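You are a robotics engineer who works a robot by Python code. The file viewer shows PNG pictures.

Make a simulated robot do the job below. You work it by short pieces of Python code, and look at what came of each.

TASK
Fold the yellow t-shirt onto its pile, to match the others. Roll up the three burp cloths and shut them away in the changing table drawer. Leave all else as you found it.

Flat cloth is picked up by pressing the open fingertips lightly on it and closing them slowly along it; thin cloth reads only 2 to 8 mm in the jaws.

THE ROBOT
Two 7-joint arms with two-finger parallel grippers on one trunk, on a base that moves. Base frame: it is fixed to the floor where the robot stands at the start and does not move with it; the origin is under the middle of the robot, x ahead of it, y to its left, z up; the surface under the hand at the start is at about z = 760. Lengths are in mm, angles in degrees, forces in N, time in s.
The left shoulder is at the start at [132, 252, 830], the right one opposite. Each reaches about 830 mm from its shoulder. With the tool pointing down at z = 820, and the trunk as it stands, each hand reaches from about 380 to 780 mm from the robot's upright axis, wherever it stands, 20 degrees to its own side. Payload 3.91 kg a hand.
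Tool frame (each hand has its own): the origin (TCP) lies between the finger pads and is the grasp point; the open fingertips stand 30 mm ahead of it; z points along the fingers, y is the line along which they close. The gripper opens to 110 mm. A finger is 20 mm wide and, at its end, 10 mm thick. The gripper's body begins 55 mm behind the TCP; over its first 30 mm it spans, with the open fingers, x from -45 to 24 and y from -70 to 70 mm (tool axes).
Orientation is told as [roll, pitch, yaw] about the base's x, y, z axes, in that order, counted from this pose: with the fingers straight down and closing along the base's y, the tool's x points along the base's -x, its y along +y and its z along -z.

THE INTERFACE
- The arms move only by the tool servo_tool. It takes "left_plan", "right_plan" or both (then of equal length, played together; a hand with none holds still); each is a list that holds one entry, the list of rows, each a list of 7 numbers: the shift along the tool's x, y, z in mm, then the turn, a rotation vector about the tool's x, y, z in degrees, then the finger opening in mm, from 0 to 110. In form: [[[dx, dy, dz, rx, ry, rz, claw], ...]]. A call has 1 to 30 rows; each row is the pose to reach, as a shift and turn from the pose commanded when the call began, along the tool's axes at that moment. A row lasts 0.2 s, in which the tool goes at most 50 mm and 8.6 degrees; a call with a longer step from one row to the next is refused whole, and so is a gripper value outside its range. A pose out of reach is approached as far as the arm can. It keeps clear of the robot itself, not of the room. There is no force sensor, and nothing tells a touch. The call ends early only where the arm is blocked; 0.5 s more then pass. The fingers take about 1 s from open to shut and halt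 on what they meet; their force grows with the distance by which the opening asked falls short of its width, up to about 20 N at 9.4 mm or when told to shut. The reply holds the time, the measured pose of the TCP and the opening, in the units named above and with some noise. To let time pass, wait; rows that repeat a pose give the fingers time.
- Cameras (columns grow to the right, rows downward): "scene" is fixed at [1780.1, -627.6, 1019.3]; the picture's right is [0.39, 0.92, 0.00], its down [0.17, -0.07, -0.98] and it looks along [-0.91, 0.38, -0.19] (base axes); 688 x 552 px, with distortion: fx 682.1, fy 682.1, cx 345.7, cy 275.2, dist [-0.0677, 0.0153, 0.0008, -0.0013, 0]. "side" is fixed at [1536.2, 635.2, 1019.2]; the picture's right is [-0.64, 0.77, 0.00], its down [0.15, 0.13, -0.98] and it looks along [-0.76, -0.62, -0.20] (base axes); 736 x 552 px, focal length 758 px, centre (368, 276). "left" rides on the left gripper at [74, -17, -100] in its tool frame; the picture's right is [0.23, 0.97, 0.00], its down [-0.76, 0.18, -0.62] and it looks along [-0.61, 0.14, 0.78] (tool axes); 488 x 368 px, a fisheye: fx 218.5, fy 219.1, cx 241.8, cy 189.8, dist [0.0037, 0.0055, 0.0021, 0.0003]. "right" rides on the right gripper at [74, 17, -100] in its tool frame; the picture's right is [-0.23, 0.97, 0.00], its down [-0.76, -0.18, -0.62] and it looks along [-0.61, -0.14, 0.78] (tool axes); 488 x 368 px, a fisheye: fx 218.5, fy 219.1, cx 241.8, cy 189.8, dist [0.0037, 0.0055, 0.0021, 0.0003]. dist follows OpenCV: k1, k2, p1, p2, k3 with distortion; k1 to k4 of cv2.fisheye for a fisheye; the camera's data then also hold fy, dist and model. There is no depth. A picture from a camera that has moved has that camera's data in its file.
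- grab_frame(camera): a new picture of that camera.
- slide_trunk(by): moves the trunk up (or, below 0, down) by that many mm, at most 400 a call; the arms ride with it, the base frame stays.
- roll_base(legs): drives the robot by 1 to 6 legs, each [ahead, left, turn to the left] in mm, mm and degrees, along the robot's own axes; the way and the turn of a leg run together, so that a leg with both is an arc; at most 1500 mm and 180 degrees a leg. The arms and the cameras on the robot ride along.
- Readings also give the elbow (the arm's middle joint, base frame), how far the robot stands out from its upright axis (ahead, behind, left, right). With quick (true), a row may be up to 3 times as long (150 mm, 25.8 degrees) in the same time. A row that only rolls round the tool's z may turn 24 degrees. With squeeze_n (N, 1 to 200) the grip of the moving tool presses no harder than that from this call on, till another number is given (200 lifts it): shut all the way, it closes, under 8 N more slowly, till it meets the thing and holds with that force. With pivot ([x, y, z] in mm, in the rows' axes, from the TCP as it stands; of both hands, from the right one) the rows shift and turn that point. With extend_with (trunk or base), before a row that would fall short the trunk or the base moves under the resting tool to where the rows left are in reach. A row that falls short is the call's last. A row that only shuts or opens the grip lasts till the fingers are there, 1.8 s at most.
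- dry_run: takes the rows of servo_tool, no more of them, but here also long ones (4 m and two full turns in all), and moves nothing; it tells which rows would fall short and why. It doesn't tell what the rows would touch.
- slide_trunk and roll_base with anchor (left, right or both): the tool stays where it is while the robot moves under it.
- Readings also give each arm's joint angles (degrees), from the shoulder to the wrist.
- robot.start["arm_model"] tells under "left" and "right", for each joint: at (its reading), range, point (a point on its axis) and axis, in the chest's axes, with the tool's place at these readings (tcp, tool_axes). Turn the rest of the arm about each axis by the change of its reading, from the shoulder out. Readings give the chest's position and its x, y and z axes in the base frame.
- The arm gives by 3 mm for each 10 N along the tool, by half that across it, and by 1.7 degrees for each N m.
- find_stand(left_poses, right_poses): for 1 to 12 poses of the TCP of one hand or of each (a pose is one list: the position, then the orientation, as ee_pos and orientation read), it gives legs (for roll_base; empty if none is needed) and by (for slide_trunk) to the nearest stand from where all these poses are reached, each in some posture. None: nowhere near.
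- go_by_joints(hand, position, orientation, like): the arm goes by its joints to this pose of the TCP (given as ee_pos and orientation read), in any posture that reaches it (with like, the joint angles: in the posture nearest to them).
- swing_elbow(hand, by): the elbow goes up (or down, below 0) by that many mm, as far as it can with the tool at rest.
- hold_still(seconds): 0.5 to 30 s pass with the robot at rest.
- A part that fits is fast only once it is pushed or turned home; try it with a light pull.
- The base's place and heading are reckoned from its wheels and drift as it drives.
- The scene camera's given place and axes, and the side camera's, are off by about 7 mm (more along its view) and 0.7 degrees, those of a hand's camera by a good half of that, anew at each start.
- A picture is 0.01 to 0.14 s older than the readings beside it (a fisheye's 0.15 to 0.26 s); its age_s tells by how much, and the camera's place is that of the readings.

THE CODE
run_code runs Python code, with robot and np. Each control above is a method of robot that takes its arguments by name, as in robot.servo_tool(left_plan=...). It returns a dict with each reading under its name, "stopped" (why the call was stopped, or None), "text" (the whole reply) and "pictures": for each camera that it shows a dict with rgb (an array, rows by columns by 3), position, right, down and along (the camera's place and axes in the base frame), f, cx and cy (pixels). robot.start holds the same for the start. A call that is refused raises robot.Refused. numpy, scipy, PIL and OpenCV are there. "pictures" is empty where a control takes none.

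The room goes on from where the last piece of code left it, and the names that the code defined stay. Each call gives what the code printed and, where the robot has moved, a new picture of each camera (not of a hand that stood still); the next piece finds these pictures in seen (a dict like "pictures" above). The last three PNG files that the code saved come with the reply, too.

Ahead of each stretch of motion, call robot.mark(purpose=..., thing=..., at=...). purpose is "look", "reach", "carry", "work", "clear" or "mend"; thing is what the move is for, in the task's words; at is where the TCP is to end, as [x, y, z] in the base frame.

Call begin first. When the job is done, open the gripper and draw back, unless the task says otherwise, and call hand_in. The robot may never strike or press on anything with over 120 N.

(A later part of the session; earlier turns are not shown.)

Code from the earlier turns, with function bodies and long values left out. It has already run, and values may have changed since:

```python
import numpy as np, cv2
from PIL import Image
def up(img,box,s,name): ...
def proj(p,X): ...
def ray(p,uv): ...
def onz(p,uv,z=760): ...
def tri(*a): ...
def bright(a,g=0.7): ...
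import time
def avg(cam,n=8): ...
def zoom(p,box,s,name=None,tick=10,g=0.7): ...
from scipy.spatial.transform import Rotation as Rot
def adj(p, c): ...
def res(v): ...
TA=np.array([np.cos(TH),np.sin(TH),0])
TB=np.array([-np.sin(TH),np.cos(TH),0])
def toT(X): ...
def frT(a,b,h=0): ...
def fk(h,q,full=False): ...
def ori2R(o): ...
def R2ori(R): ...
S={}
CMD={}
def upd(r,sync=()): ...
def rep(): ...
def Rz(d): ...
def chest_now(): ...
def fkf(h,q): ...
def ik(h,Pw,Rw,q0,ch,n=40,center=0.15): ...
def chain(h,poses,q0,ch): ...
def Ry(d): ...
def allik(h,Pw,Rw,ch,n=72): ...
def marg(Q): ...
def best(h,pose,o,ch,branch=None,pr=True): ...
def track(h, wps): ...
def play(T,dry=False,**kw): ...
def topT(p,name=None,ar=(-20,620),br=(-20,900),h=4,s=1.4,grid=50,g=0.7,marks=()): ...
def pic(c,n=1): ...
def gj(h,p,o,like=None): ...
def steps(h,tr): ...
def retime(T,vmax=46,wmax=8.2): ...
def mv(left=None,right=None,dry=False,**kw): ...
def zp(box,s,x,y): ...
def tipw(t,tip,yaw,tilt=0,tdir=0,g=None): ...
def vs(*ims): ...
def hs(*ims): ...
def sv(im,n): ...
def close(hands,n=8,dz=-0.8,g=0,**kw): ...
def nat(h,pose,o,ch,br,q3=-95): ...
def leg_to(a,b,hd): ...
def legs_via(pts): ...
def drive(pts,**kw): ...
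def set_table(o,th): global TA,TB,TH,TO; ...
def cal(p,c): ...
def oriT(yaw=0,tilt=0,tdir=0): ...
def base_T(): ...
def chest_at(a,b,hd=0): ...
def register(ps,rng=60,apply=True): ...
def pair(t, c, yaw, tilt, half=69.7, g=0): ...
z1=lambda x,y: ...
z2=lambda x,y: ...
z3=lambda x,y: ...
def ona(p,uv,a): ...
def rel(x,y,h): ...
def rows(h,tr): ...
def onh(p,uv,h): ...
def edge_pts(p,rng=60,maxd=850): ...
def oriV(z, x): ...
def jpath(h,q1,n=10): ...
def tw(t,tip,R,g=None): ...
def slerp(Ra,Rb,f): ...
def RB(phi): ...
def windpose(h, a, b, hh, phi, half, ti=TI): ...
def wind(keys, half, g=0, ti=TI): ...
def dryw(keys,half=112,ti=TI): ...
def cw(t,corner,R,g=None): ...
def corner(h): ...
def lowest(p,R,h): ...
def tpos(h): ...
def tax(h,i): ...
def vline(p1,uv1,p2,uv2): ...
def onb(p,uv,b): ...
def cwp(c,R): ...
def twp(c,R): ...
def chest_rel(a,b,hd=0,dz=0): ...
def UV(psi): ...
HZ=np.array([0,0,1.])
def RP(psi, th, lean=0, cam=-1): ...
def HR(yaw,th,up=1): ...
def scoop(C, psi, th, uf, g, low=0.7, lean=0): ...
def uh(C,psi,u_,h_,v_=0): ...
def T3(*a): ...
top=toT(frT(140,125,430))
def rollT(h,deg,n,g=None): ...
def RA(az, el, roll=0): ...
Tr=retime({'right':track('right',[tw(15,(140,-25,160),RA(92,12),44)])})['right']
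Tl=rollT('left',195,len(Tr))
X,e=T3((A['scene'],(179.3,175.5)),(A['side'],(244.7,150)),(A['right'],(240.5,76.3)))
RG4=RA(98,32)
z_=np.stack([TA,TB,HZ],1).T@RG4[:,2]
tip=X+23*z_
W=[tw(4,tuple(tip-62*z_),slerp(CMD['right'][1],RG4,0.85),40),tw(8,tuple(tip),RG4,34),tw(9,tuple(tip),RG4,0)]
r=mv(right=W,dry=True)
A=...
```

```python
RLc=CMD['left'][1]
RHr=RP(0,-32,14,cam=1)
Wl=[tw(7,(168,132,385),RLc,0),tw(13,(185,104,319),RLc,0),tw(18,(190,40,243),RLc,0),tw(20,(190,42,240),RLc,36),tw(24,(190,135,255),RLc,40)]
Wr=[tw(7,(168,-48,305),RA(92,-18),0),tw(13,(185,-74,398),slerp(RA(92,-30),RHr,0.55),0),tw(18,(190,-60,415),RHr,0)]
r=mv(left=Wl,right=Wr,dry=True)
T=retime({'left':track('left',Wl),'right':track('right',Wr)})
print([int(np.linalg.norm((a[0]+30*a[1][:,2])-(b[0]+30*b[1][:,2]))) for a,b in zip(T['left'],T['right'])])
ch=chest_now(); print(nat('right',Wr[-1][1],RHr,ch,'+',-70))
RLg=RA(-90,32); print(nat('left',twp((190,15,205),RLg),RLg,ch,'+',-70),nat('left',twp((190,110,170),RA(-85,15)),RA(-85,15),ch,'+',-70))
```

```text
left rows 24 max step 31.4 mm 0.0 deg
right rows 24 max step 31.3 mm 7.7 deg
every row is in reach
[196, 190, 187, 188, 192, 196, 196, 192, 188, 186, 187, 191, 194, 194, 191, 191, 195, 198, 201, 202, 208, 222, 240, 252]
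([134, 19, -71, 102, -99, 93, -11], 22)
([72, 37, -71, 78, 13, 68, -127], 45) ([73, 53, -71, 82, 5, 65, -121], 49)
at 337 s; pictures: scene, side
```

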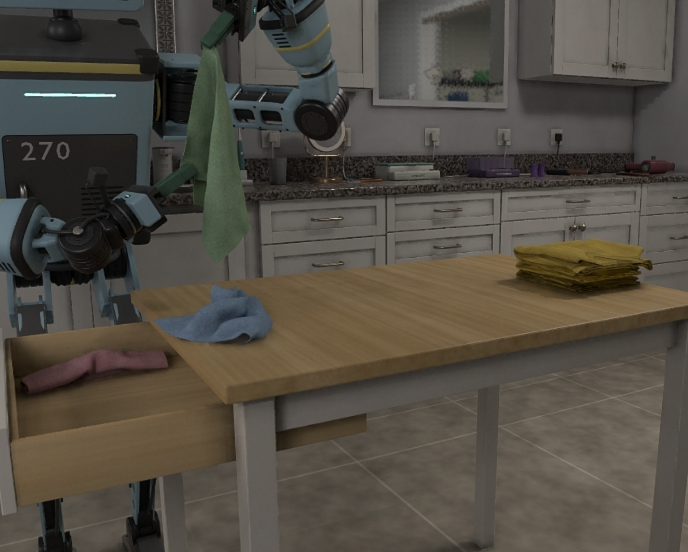

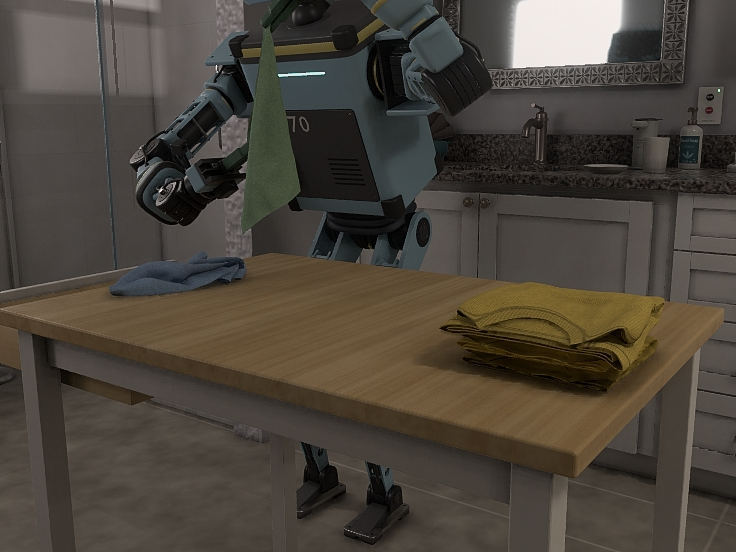

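```python
robot.mark(purpose='work',thing='green burp cloth',at=frT(*Wr[-1][1]).tolist())
mv(left=Wl,right=Wr); rep()
time.sleep(1.5)
A={c:pic(c,4) for c in ['scene','right','side','left']}
sv(hs(zoom(A['scene'],(20,20,240,290),4,tick=10),zoom(A['side'],(100,0,320,270),4,tick=10)),'a.png')
```

```text
left T [184.  153.5 277.2] cmd [182.7 154.9 276.2] ori [35.3, -30.0, -123.7] open 39.8 q [75, 50, -27, 112, 93, -82, -68] elb [-76. 437. 247.]
right T [172.9 -65.5 440.1] cmd [174.6 -67.3 439.7] ori [32.9, 11.9, -81.3] open 1.9 q [170, 18, -114, 102, -70, 56, -14] elb [ -56. -391.  630.]
t 342.0 stopped None base [159.2, -659.4, 1.0] chest [205.9, -658.3, 1145.6] trunk [-401.0, 114.0] out [551.0, 291.0, 581.0, 393.0]
at 350 s; pictures: scene, right, left, side, a.png
```

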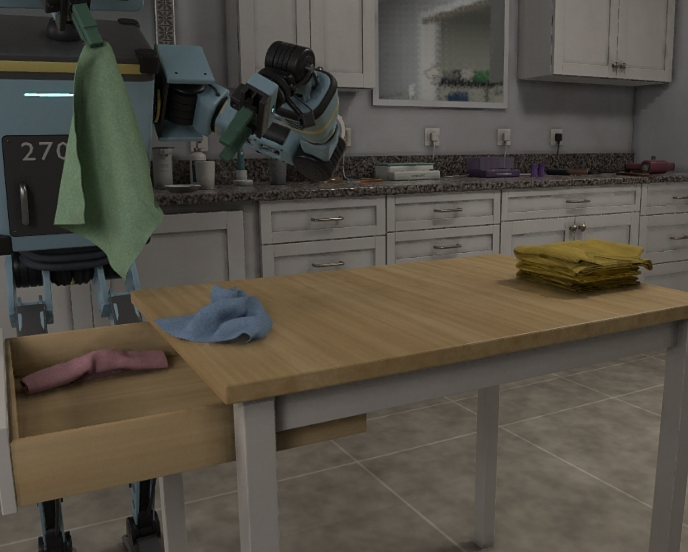

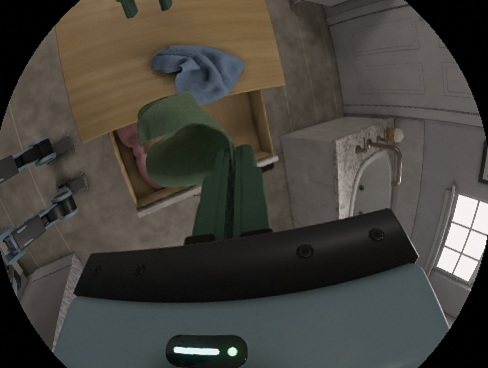

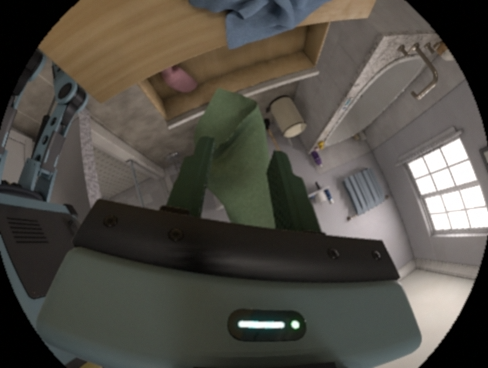

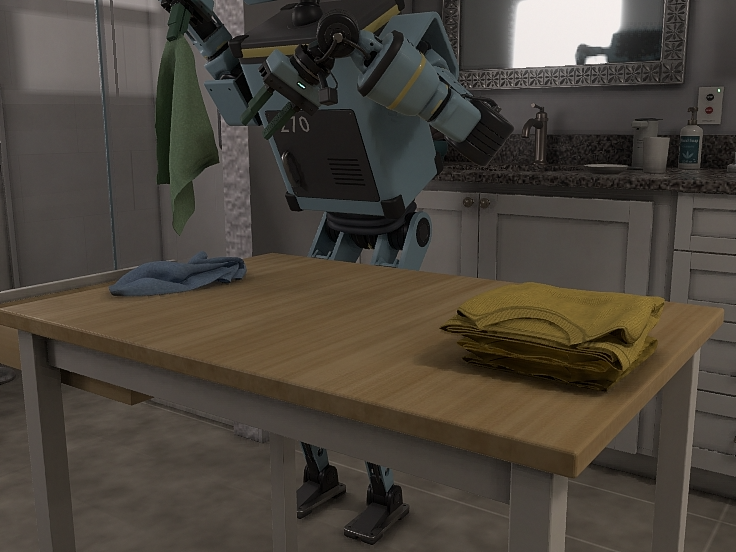

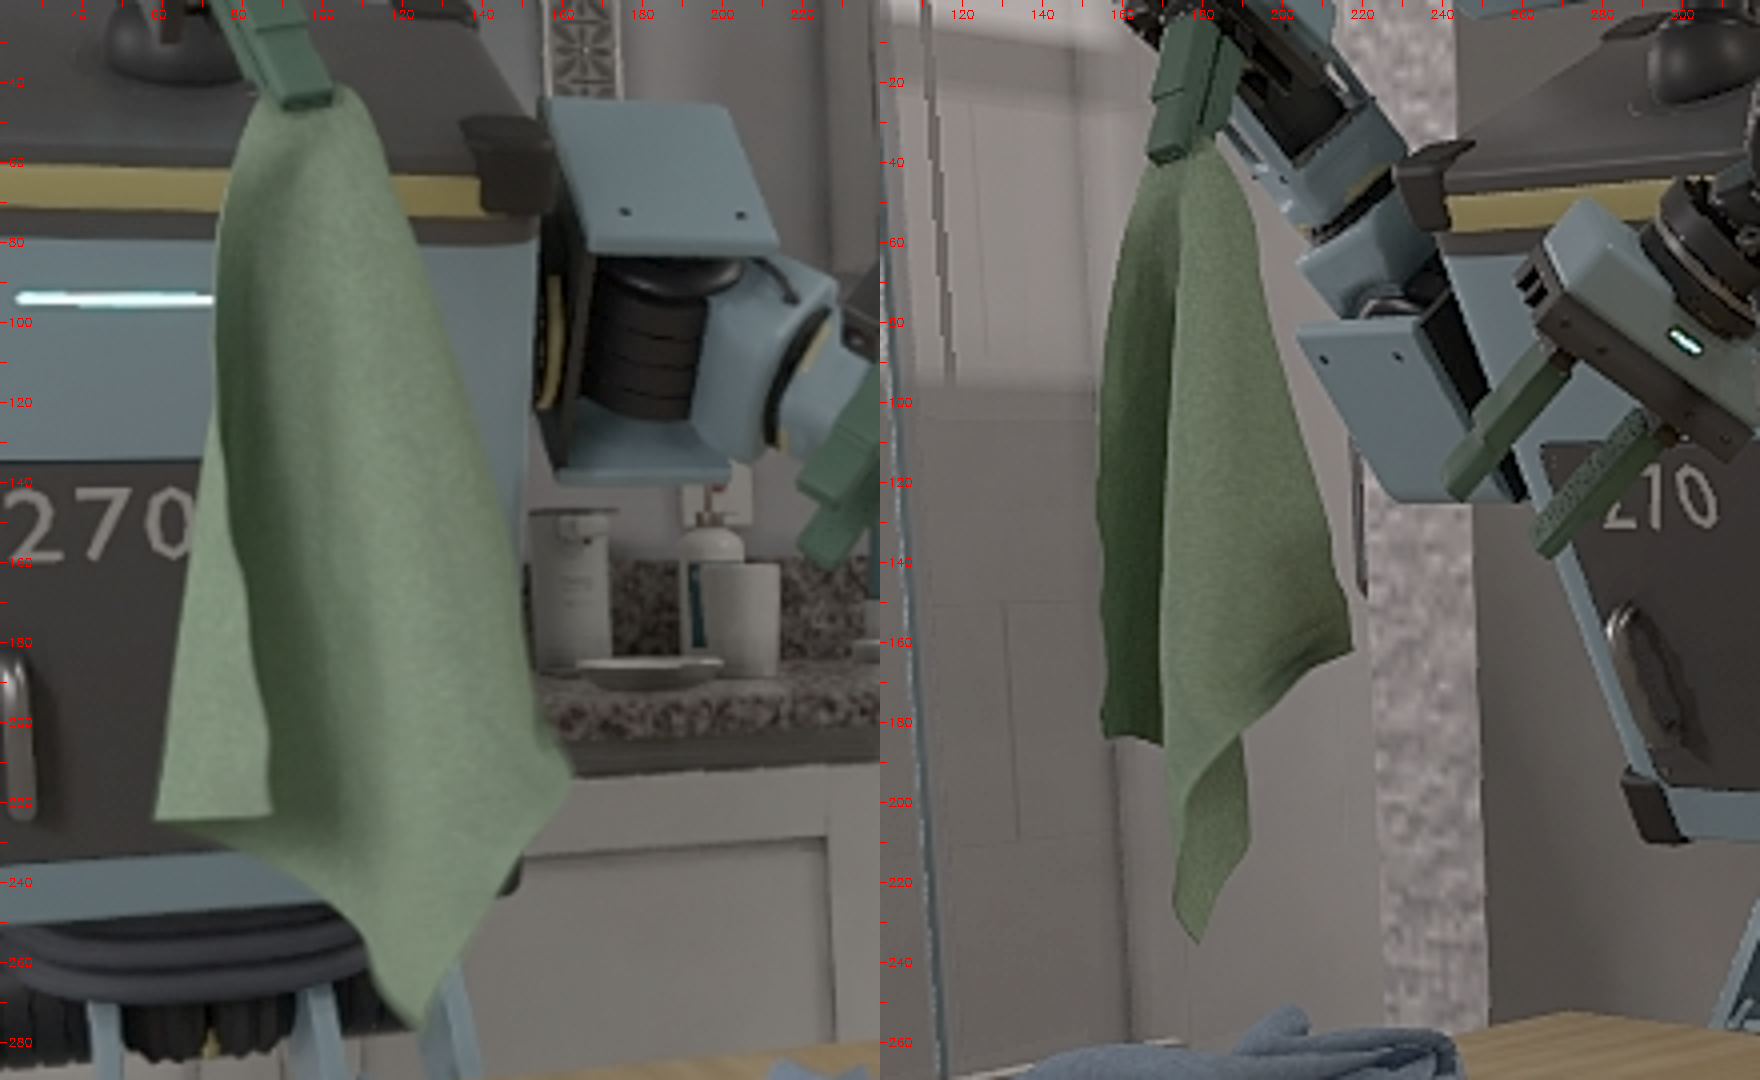

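```python
A={c:pic(c,5) for c in ['scene','right','side','left']}
sv(hs(zoom(A['scene'],(100,160,180,290),6,tick=10),zoom(A['side'],(150,120,230,250),6,tick=10),zoom(A['right'],(125,80,245,210),6,tick=10)),'a.png')
zoom(A['left'],(170,70,310,230),6,'b.png',tick=10)
X,e=T3((A['scene'],(163,213)),(A['side'],(218,162))); print(X,e,np.linalg.norm(X-[190,-60,415]),proj(A['right'],frT(*X)),proj(A['left'],frT(*X)))
```

```text
[176.2  32.8 176.1] [18.2, 18.2] 256.6622099180166 [153.4  91.4] [212.3 131.5]
at 350 s; pictures: a.png, b.png
```

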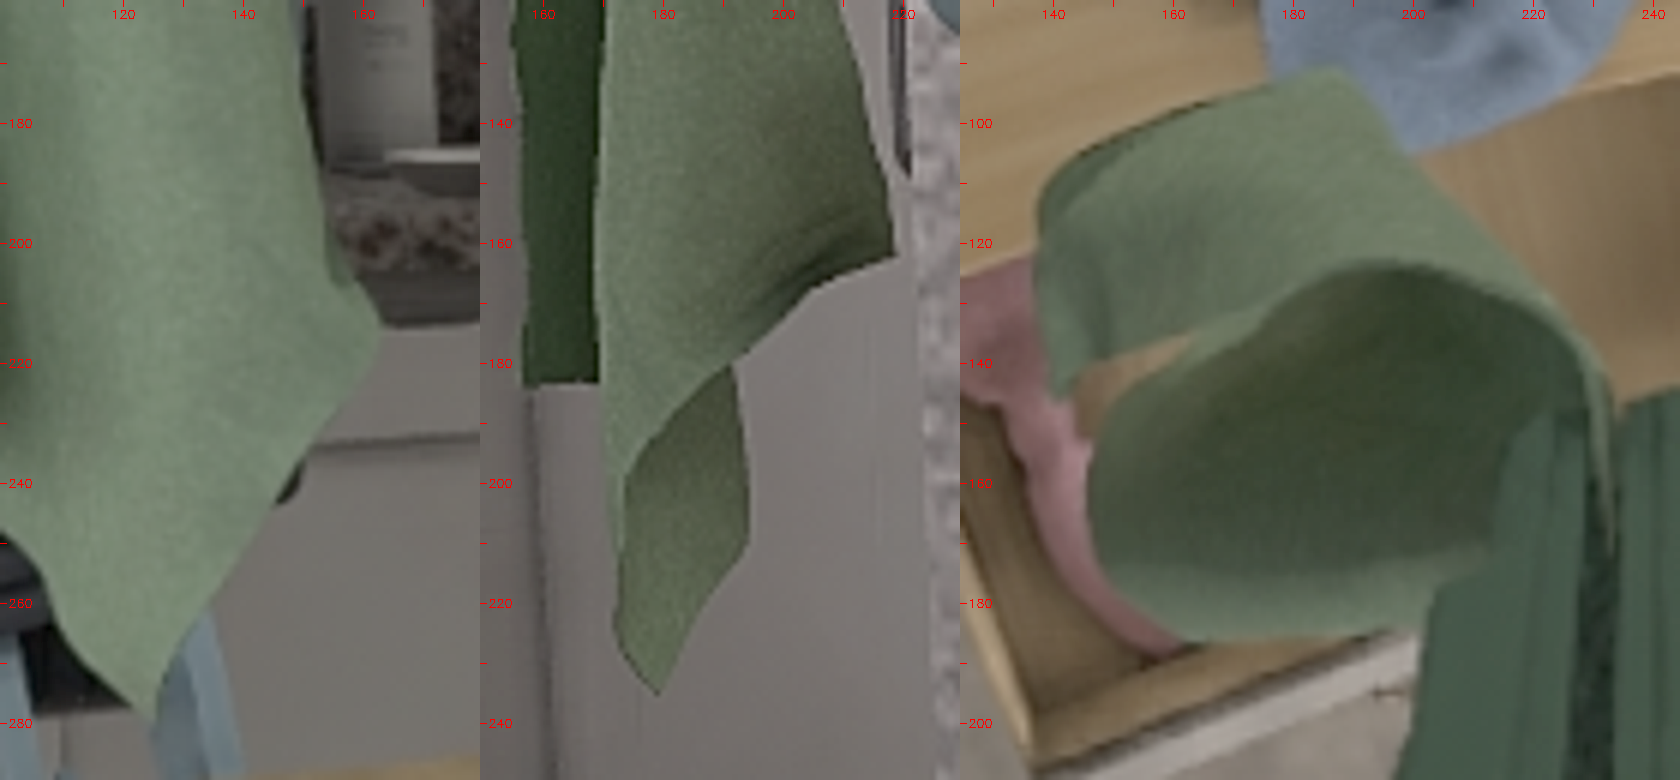

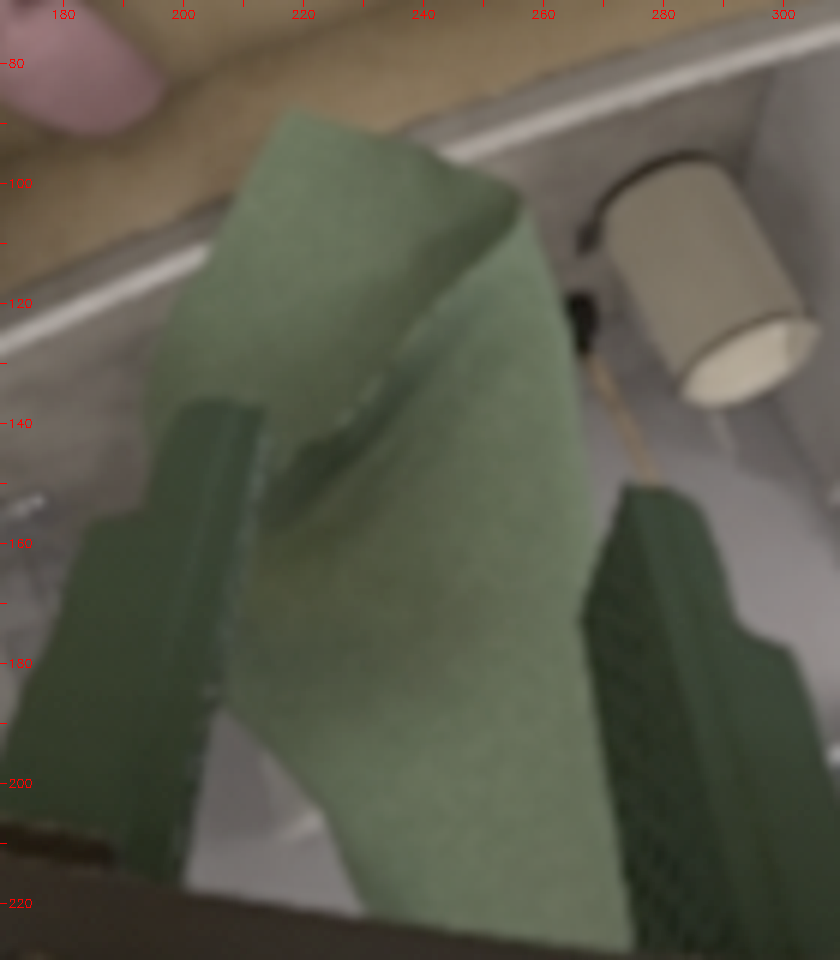

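```python
for nm,args in [('K2',((A['side'],(218.3,162)),(A['right'],(141,146)))),('K2b',((A['side'],(218.3,162)),(A['right'],(138,112)))),('flute',((A['scene'],(163,213)),(A['right'],(187,91)))),('flute2',((A['side'],(174,199)),(A['right'],(187,91))))]:
    X,e=T3(*args); print(nm,X,e,np.linalg.norm(X-[190,-60,415]).round(),[proj(A[c],frT(*X)).round() for c in('scene','side','left','right')])
```

```text
K2 [122.4 -37.5 191. ] [11.6, 11.6] 235.0 [array([112., 193.]), array([212., 162.]), array([193., 172.]), array([134., 143.])]
K2b [143.9   5.1 192.4] [2.3, 2.3] 236.0 [array([141., 192.]), array([220., 162.]), array([198., 159.]), array([139., 113.])]
flute [235.6  19.7 162.9] [0.5, 0.5] 268.0 [array([163., 213.]), array([188., 181.]), array([252., 111.]), array([187.,  91.])]
flute2 [253.2  15.5 130.3] [10.7, 10.7] 301.0 [array([164., 235.]), array([180., 200.]), array([254.,  91.]), array([192.,  93.])]
at 350 s; pictures: none, as the robot has not moved
```

```python
RHr2=RP(-52,-28,14,cam=1)
Wr=[tw(9,(232,-55,415),RHr2,0)]
r=mv(right=Wr,dry=True)
RLp=RA(-52,22); z_=np.stack([TA,TB,HZ],1).T@RLp[:,2]; tipL=np.array([250,28,192.])-85*z_
ch=chest_now(); qL=nat('left',twp(tipL,RLp),RLp,ch,'+',-60); print(tipL,qL); jpath('left',qL[0])
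```

```text
right rows 9 max step 6.8 mm 6.9 deg
every row is in reach
[201.5  90.1 160.2] ([53, 52, -60, 101, 39, 39, -168], 3)
  tip [190. 135. 256.] wrist [137. 281. 411.]
  tip [225. 124. 240.] wrist [145. 275. 379.]
  tip [256. 119. 226.] wrist [149. 270. 346.]
  tip [280. 116. 213.] wrist [151. 265. 312.]
  tip [296. 115. 202.] wrist [150. 261. 277.]
  tip [305. 114. 193.] wrist [145. 257. 243.]
  tip [303. 111. 185.] wrist [138. 254. 208.]
  tip [292. 106. 179.] wrist [127. 251. 174.]
  tip [272. 100. 172.] wrist [113. 249. 141.]
  tip [241.  93. 167.] wrist [ 97. 248. 109.]
  tip [202.  86. 160.] wrist [ 77. 247.  78.]
at 350 s; pictures: scene, side
```

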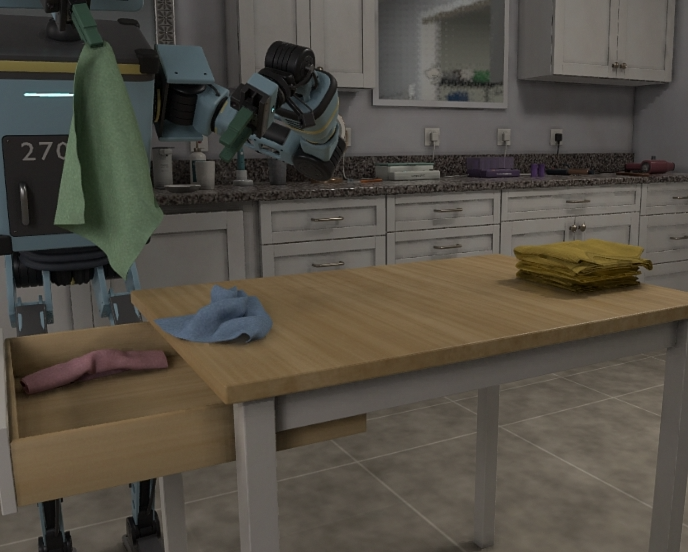

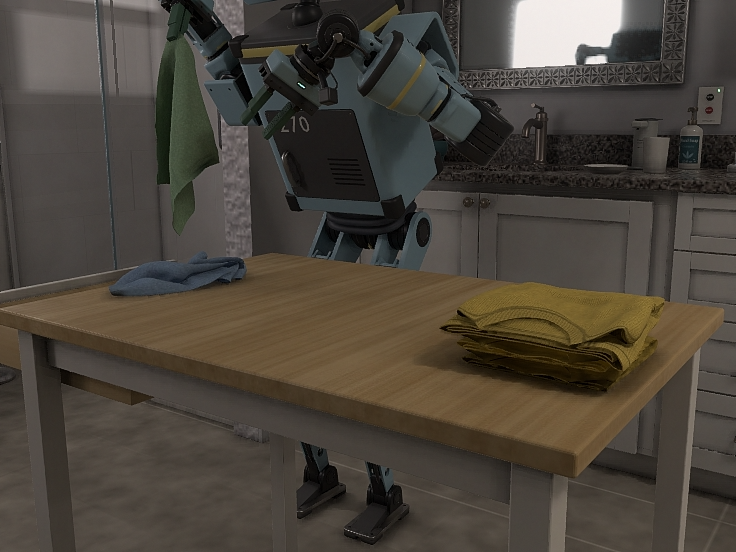

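```python
RHr2=RP(-62,-28,10,cam=1)
Wr=[tw(10,(215,-65,440),RHr2,0)]
r=mv(right=Wr,dry=True)
RLp=RA(-62,18); z_=np.stack([TA,TB,HZ],1).T@RLp[:,2]; tipL=np.array([245,12,212.])-85*z_
Q,E=allik('left',frT(*twp(tipL,RLp)),RLp,ch,72); s=(marg(Q)>5)&(Q[:,5]>0)&(Q[:,1]<90)&(Q[:,1]>10)
for q,e in zip(Q[s],E[s]): print(q.round().astype(int).tolist(),toT(e).round())
```

```text
right rows 10 max step 5.4 mm 7.6 deg
every row is in reach
[33, 13, 2, 100, -66, 59, -81] [-194.  263.   58.]
[33, 17, -1, 100, -61, 55, -83] [-194.  282.   63.]
[33, 20, -5, 100, -57, 52, -86] [-194.  301.   69.]
[34, 24, -8, 100, -52, 48, -89] [-193.  319.   77.]
[34, 27, -12, 100, -47, 45, -92] [-190.  336.   85.]
[35, 31, -16, 100, -40, 43, -96] [-187.  353.   95.]
[37, 35, -20, 100, -34, 40, -101] [-183.  369.  106.]
[38, 38, -24, 100, -27, 38, -107] [-177.  383.  118.]
[41, 41, -29, 100, -19, 37, -113] [-171.  397.  131.]
[43, 44, -34, 100, -11, 36, -119] [-164.  409.  145.]
[46, 47, -40, 100, -2, 35, -126] [-156.  420.  159.]
[50, 50, -46, 100, 7, 35, -133] [-148.  429.  174.]
[55, 53, -53, 100, 15, 36, -139] [-139.  437.  190.]
[60, 55, -60, 100, 23, 38, -146] [-129.  444.  206.]
[66, 56, -69, 100, 31, 39, -151] [-119.  449.  222.]
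[72, 57, -77, 100, 38, 42, -156] [-108.  452.  238.]
[79, 58, -87, 100, 44, 44, -161] [-97. 453. 254.]
[86, 58, -96, 100, 50, 47, -165] [-85. 453. 270.]
at 350 s; pictures: scene, side
```

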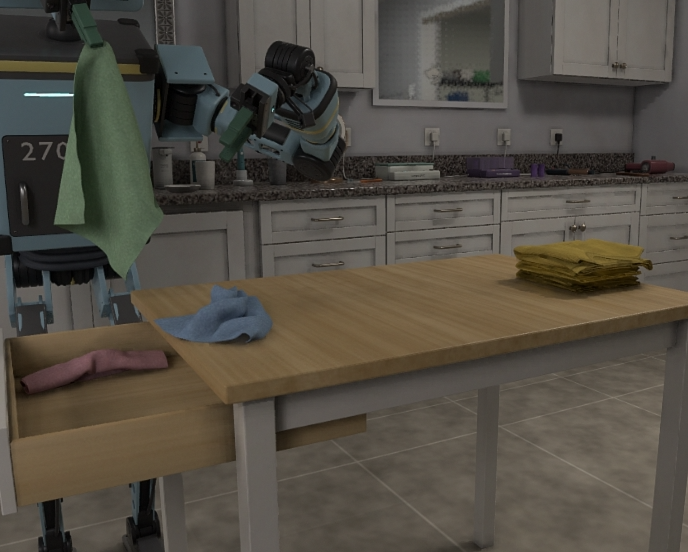

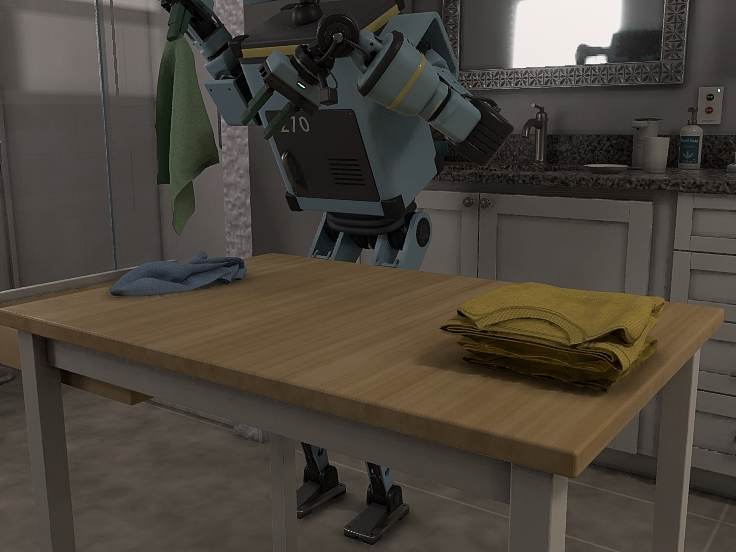

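```python
robot.mark(purpose='reach',thing='green burp cloth',at=frT(245,12,212).tolist())
mv(right=Wr)
qL=[50,50,-46,100,7,35,-133]; jpath('left',qL,5)
r=gj('left',twp(tipL,RLp),RLp,qL); rep()
A={c:pic(c,4) for c in ['scene','right','side','left']}
sv(hs(zoom(A['scene'],(60,130,200,270),5,tick=10),zoom(A['side'],(120,100,240,240),5,tick=10),zoom(A['left'],(180,40,300,180),5,tick=10)),'a.png')
```

```text
tip [190. 135. 255.] wrist [137. 281. 411.]
  tip [275. 141. 235.] wrist [149. 278. 354.]
  tip [325. 155. 228.] wrist [153. 274. 295.]
  tip [332. 153. 227.] wrist [147. 271. 234.]
  tip [293. 125. 216.] wrist [133. 269. 174.]
  tip [209.  84. 183.] wrist [109. 268. 116.]
Traceback (most recent call last):
  File "code139", line 4, in <module>
    r=gj('left',twp(tipL,RLp),RLp,qL); rep()
  File "code15", line 6, in gj
    r=upd(robot.go_by_joints(**kw),(h,)); return r
          ~~~~~~~~~~~~~~~~~~^^^^^^
Refused: it found no way there; nothing moved
at 352 s; pictures: scene, right, side
```

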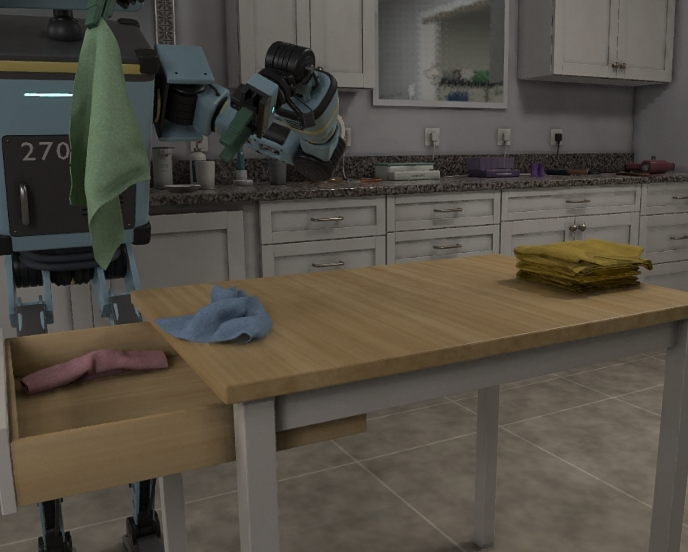

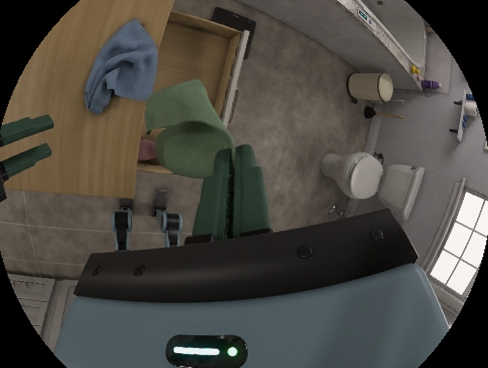

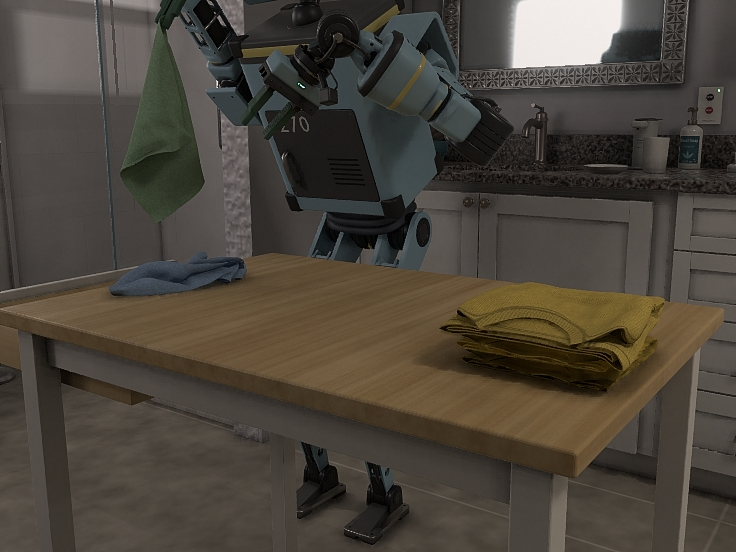

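```python
A={c:pic(c,5) for c in ['scene','right','side','left']}
sv(hs(zoom(A['scene'],(60,130,170,280),5,tick=10),zoom(A['side'],(110,90,220,240),5,tick=10),zoom(A['right'],(130,60,260,210),5,tick=10)),'a.png')
zoom(A['left'],(170,70,330,230),6,'b.png',tick=10); rep()
```

```text
left T [184.1 153.7 276.8] cmd [182.7 154.9 276.2] ori [35.3, -30.1, -123.8] open 39.8 q [75, 50, -27, 112, 93, -82, -68] elb [-76. 437. 247.]
right T [200.3 -53.8 467. ] cmd [203.9 -55.2 466.1] ori [28.6, 8.7, -146.0] open 1.8 q [157, -4, -102, 67, -76, 103, 33] elb [  -7. -265.  587.]
t 352.2 stopped None base [159.2, -659.4, 1.0] chest [205.9, -658.1, 1145.6] trunk [-401.0, 114.0] out [571.0, 291.0, 581.0, 310.0]
at 354 s; pictures: a.png, b.png
```

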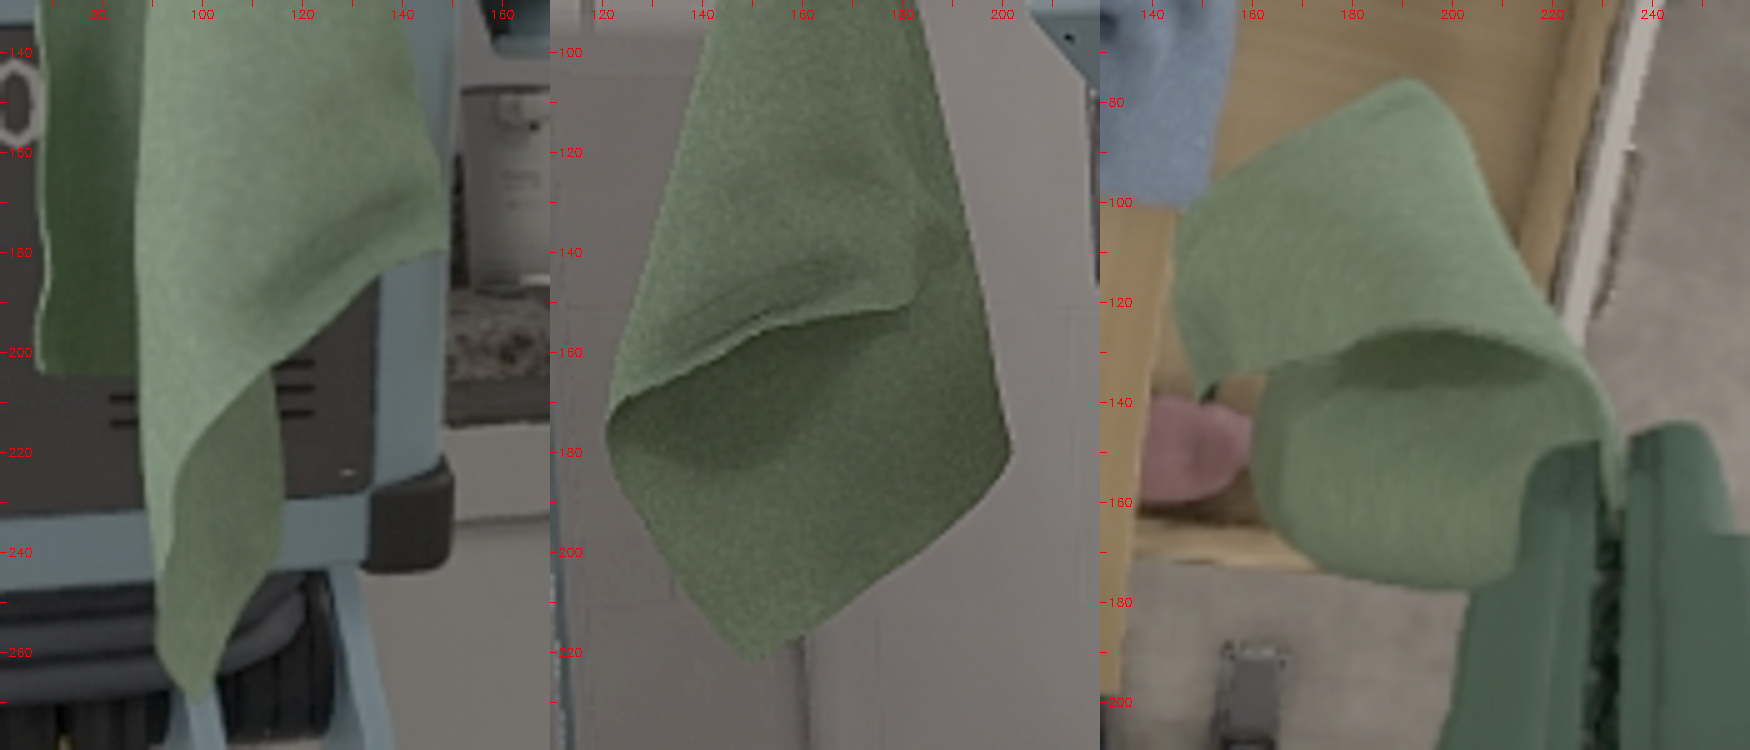

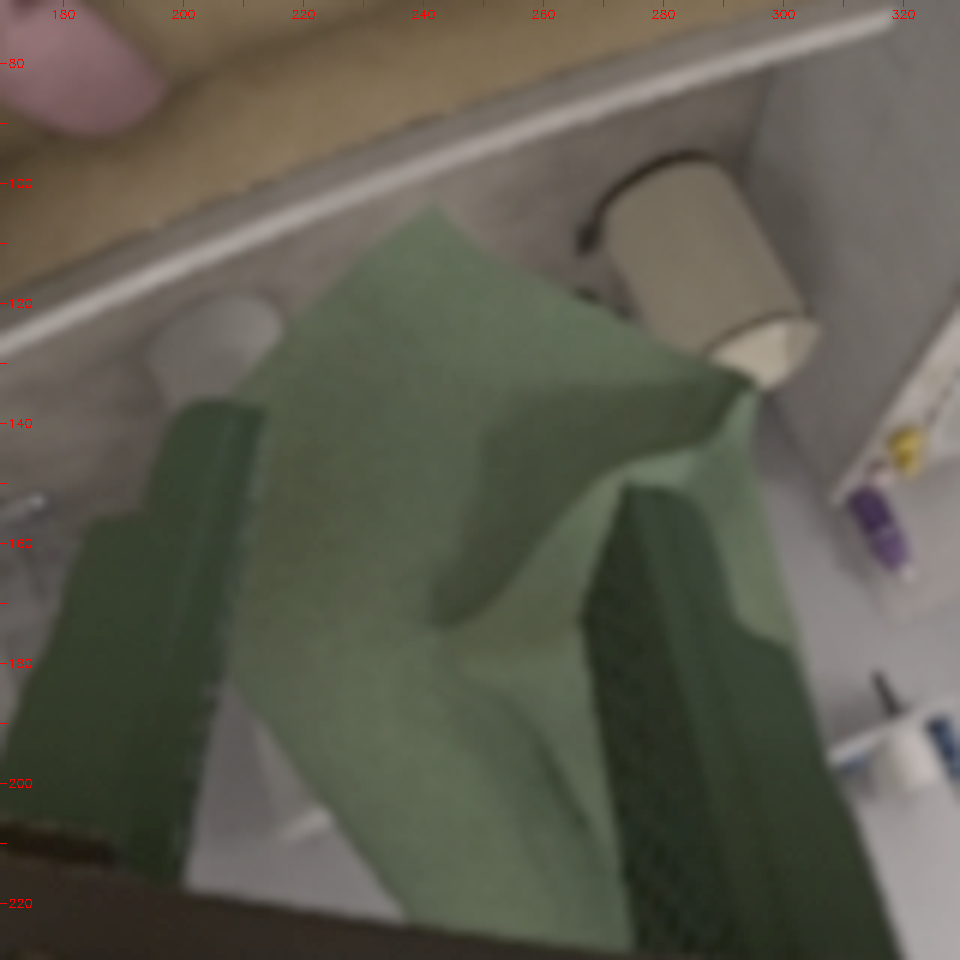

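```python
X,e=T3((A['scene'],(148,180)),(A['side'],(181,150.3)),(A['left'],(242,174))); print(X,e,proj(A['right'],frT(*X)))
def curve3(pa,ca,pb,cb,n=8):
    # match two picture polylines by the epipolar rule
    def dens(c,m): c=np.array(c,float); s=np.r_[0,np.cumsum(np.linalg.norm(np.diff(c,axis=0),axis=1))]; t=np.linspace(0,s[-1],m); return np.c_[np.interp(t,s,c[:,0]),np.interp(t,s,c[:,1])]
    B_=dens(cb,80); out=[]
    for u_ in dens(ca,n):
        R_=[tri((pa,u_),(pb,w)) for w in B_]; i=int(np.argmin([x[1][0] for x in R_])); out.append((toT(R_[i][0]).round(),R_[i][1][0]))
    return out
for o in curve3(A['left'],[(242,174),(252,169),(262,155),(272,148)],A['side'],[(181,150.3),(168,152.5),(152,155),(135,164),(122,171)],6): print(o,proj(A['scene'],frT(*o[0])).round())
```

```text
[205.5  -7.4 220.3] [14.8, 15.8, 18.2] [148.4 128.9]
(array([ 195., -109.,  207.]), 0.0) [ 71. 187.]
(array([ 210., -109.,  205.]), 0.2) [ 72. 189.]
(array([220., -80., 208.]), 0.0) [ 92. 186.]
(array([226., -37., 212.]), 0.0) [122. 183.]
(array([234., -13., 215.]), 0.0) [139. 180.]
(array([ 269., -122.,  178.]), 0.0) [ 68. 210.]
at 354 s; pictures: none, as the robot has not moved
```

```python
for nm,args in [('sc+side',((A['scene'],(148,180)),(A['side'],(181,150.3)))),('side+right',((A['side'],(181,150.3)),(A['right'],(150,138)))),('side+right2',((A['side'],(181,150.3)),(A['right'],(145,112)))),('sc+right',((A['scene'],(148,180)),(A['right'],(145,112)))),('sc+left',((A['scene'],(148,180)),(A['left'],(242,174))))]:
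    X,e=T3(*args); print(nm,X,e,[proj(A[c],frT(*X)).round() for c in('scene','side','left','right')])
zoom(A['left'],(200,120,310,230),9,'b.png',tick=10,g=0.5)
```

```text
sc+side [232.8   0.8 215.7] [0.9, 0.9] [array([148., 179.]), array([181., 151.]), array([265., 150.]), array([146., 111.])]
side+right [199.8 -19.7 216. ] [11.4, 11.4] [array([130., 179.]), array([187., 150.]), array([244., 164.]), array([155., 133.])]
side+right2 [231.7   1.7 216.6] [1.3, 1.3] [array([148., 179.]), array([182., 150.]), array([265., 151.]), array([146., 111.])]
sc+right [230.5   1.9 214.6] [0.6, 0.6] [array([148., 180.]), array([182., 151.]), array([264., 150.]), array([145., 112.])]
sc+left [191.7   5.9 223.9] [11.1, 11.1] [array([146., 173.]), array([200., 146.]), array([239., 166.]), array([139., 137.])]
at 354 s; pictures: b.png
```

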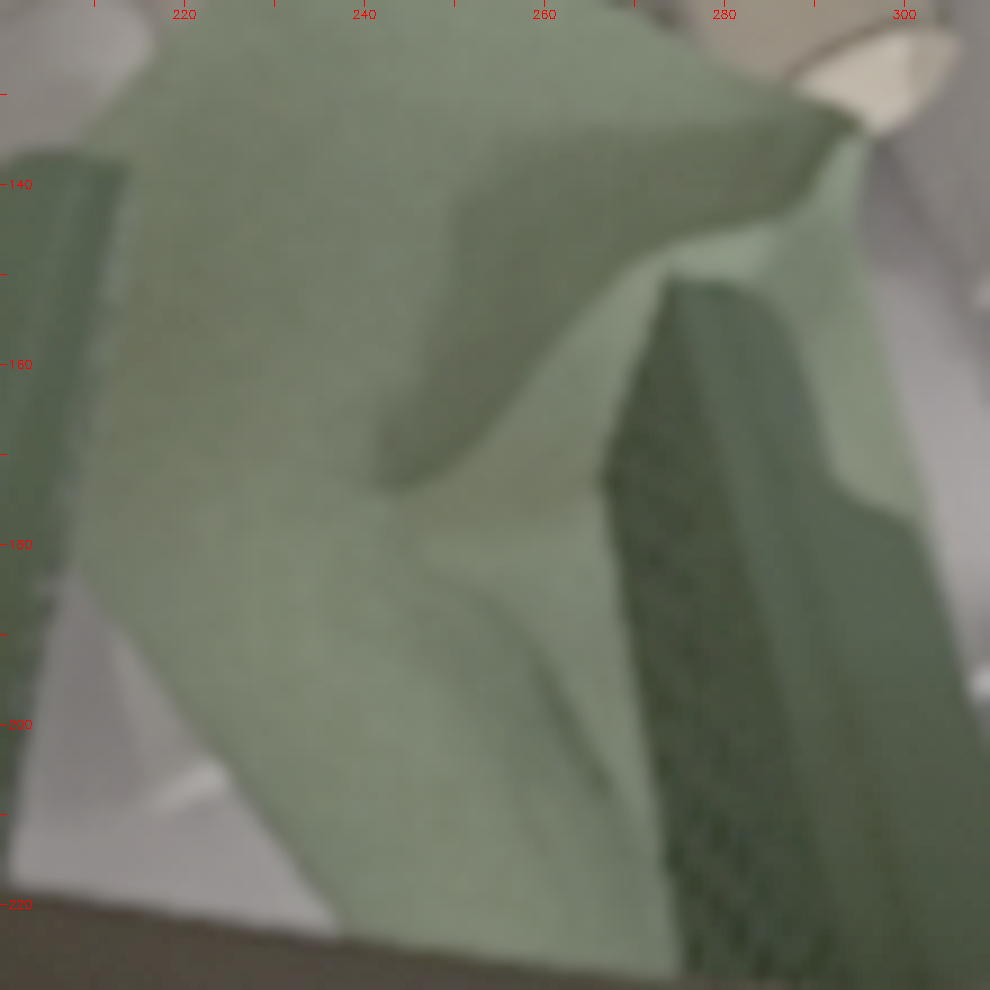

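```python
for nm,args in [('left+right',((A['left'],(242,174)),(A['right'],(150,138)))),('left+side',((A['left'],(242,174)),(A['side'],(190,139))))]:
    X,e=T3(*args); print(nm,X,e,np.linalg.norm(X-[212,-64,441]).round(),[proj(A[c],frT(*X)).round() for c in('scene','side','left','right')])
A['side']=pic('side',16); A['scene']=pic('scene',12)
def enh(p,box,s):
    im=np.array(zoom(p,box,s,tick=5,g=1.0)).astype(float); g=im[...,1]; lo,hi=np.percentile(g,[2,92]); return Image.fromarray(np.clip((im-lo*0.8)/(hi-lo*0.8)*230,0,255).astype(np.uint8))
sv(hs(enh(A['side'],(150,105,205,165),15),enh(A['scene'],(110,140,165,200),15)),'a.png')
```

```text
left+right [192.1 -11.6 230.8] [0.8, 0.8] 218.0 [array([134., 169.]), array([193., 142.]), array([243., 174.]), array([150., 138.])]
left+side [192.2 -18.  232.6] [3.3, 3.3] 214.0 [array([130., 168.]), array([191., 141.]), array([243., 176.]), array([154., 139.])]
Traceback (most recent call last):
  File "code143", line 6, in <module>
    sv(hs(enh(A['side'],(150,105,205,165),15),enh(A['scene'],(110,140,165,200),15)),'a.png')
       ~~^^^^^^^^^^^^^^^^^^^^^^^^^^^^^^^^^^^^^^^^^^^^^^^^^^^^^^^^^^^^^^^^^^^^^^^^^^
  File "code27", line 7, in hs
    w=max(i.shape[0] for i in ims); return np.hstack([np.pad(i,((0,w-i.shape[0]),(0,0),(0,0))) for i in ims])
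  File "code27", line 7, in <genexpr>
    w=max(i.shape[0] for i in ims); return np.hstack([np.pad(i,((0,w-i.shape[0]),(0,0),(0,0))) for i in ims])
          ^^^^^^^
AttributeError: 'Image' object has no attribute 'shape'. Did you mean: 'save'?
at 354 s; pictures: none, as the robot has not moved
```

```python
def jrows(h,q1,n,g=None,tipend=None,straight=0.7,Rend=None):
    # rows that follow the orientation of a straight joint path; the tip is pulled toward a straight line
    q0=np.array(S[h+'_joint angles'],float); ch=chest_now(); P0,Rc,g0=CMD[h]
    f=np.arange(0,n+1)/n; f=f-np.sin(2*np.pi*f)/(2*np.pi)*0.3; Ps=[];Rs=[]
    for x in f:
        P_,M,_,_=fkf(h,q0+(np.array(q1)-q0)*x); Rs.append(ch[1]@M); Ps.append(ch[0]+ch[1]@(P_+30*M[:,2]))
    t0=P0+30*Rc[:,2]; t1=Ps[-1] if tipend is None else frT(*tipend); e0=Rot.from_matrix(Rc@Rs[0].T).as_rotvec(); e1=np.zeros(3) if Rend is None else Rot.from_matrix(Rend@Rs[-1].T).as_rotvec(); out=[]
    for x,p,R in list(zip(f,Ps,Rs))[1:]:
        R=Rot.from_rotvec(e0*(1-x)+e1*x).as_matrix()@R; dev=p-(Ps[0]+(Ps[-1]-Ps[0])*x); tp=t0+(t1-t0)*x+(1-straight)*dev
        out.append((tp-30*R[:,2],R,g0 if g is None else g0+(g-g0)*x))
    return out
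RLp=RA(-58,20); z_=np.stack([TA,TB,HZ],1).T@RLp[:,2]; tipL=np.array([235,-5,231.])-80*z_
ch=chest_now(); qL=nat('left',twp(tipL,RLp),RLp,ch,'+',-45); print(tipL,qL)
Tl=jrows('left',qL[0],24,50,tipL,0.6,RLp)
Tr=rollT('right',42,10)
T=retime({'left':Tl,'right':Tr}); print(len(T['left']))
r=play(T,dry=True)
```

```text
[195.2  58.8 203.6] ([47, 48, -45, 108, 14, 27, -144], 28)
24
left rows 24 max step 6.3 mm 8.0 deg
right rows 24 max step 0.0 mm 6.4 deg
every row is in reach
at 354 s; pictures: scene, side
```

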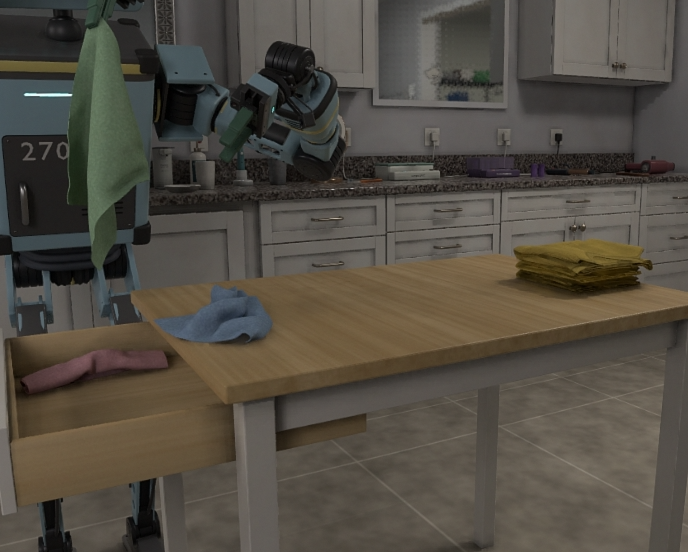

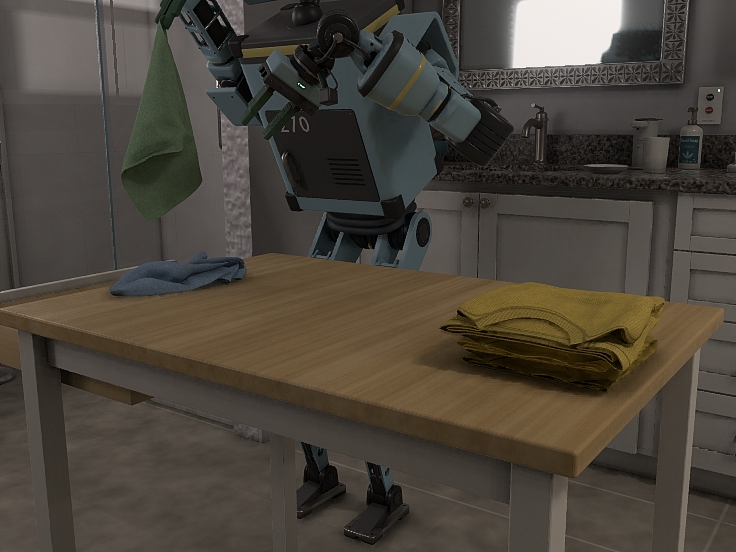

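```python
robot.mark(purpose='reach',thing='green burp cloth',at=frT(*twp(tipL,RLp)).tolist())
play(T); rep()
A={c:pic(c,4) for c in ['scene','right','side','left']}
sv(hs(zoom(A['scene'],(50,130,190,270),5,tick=10),zoom(A['side'],(100,100,220,240),5,tick=10),zoom(A['left'],(180,50,300,190),5,tick=10)),'a.png')
```

```text
left T [180.4  81.6 194.2] cmd [180.2  82.7 193.4] ori [179.8, 70.0, -57.1] open 48.9 q [43, 45, -38, 108, 2, 27, -134] elb [-168.  409.  145.]
right T [200.6 -53.7 466.9] cmd [203.9 -55.2 466.1] ori [15.8, 25.8, 173.5] open 1.8 q [159, -4, -104, 67, -74, 101, 74] elb [ -11. -264.  596.]
t 358.9 stopped None base [159.2, -659.4, 1.0] chest [205.8, -658.2, 1146.1] trunk [-401.0, 114.0] out [568.0, 291.0, 555.0, 311.0]
at 359 s; pictures: scene, right, left, side, a.png
```

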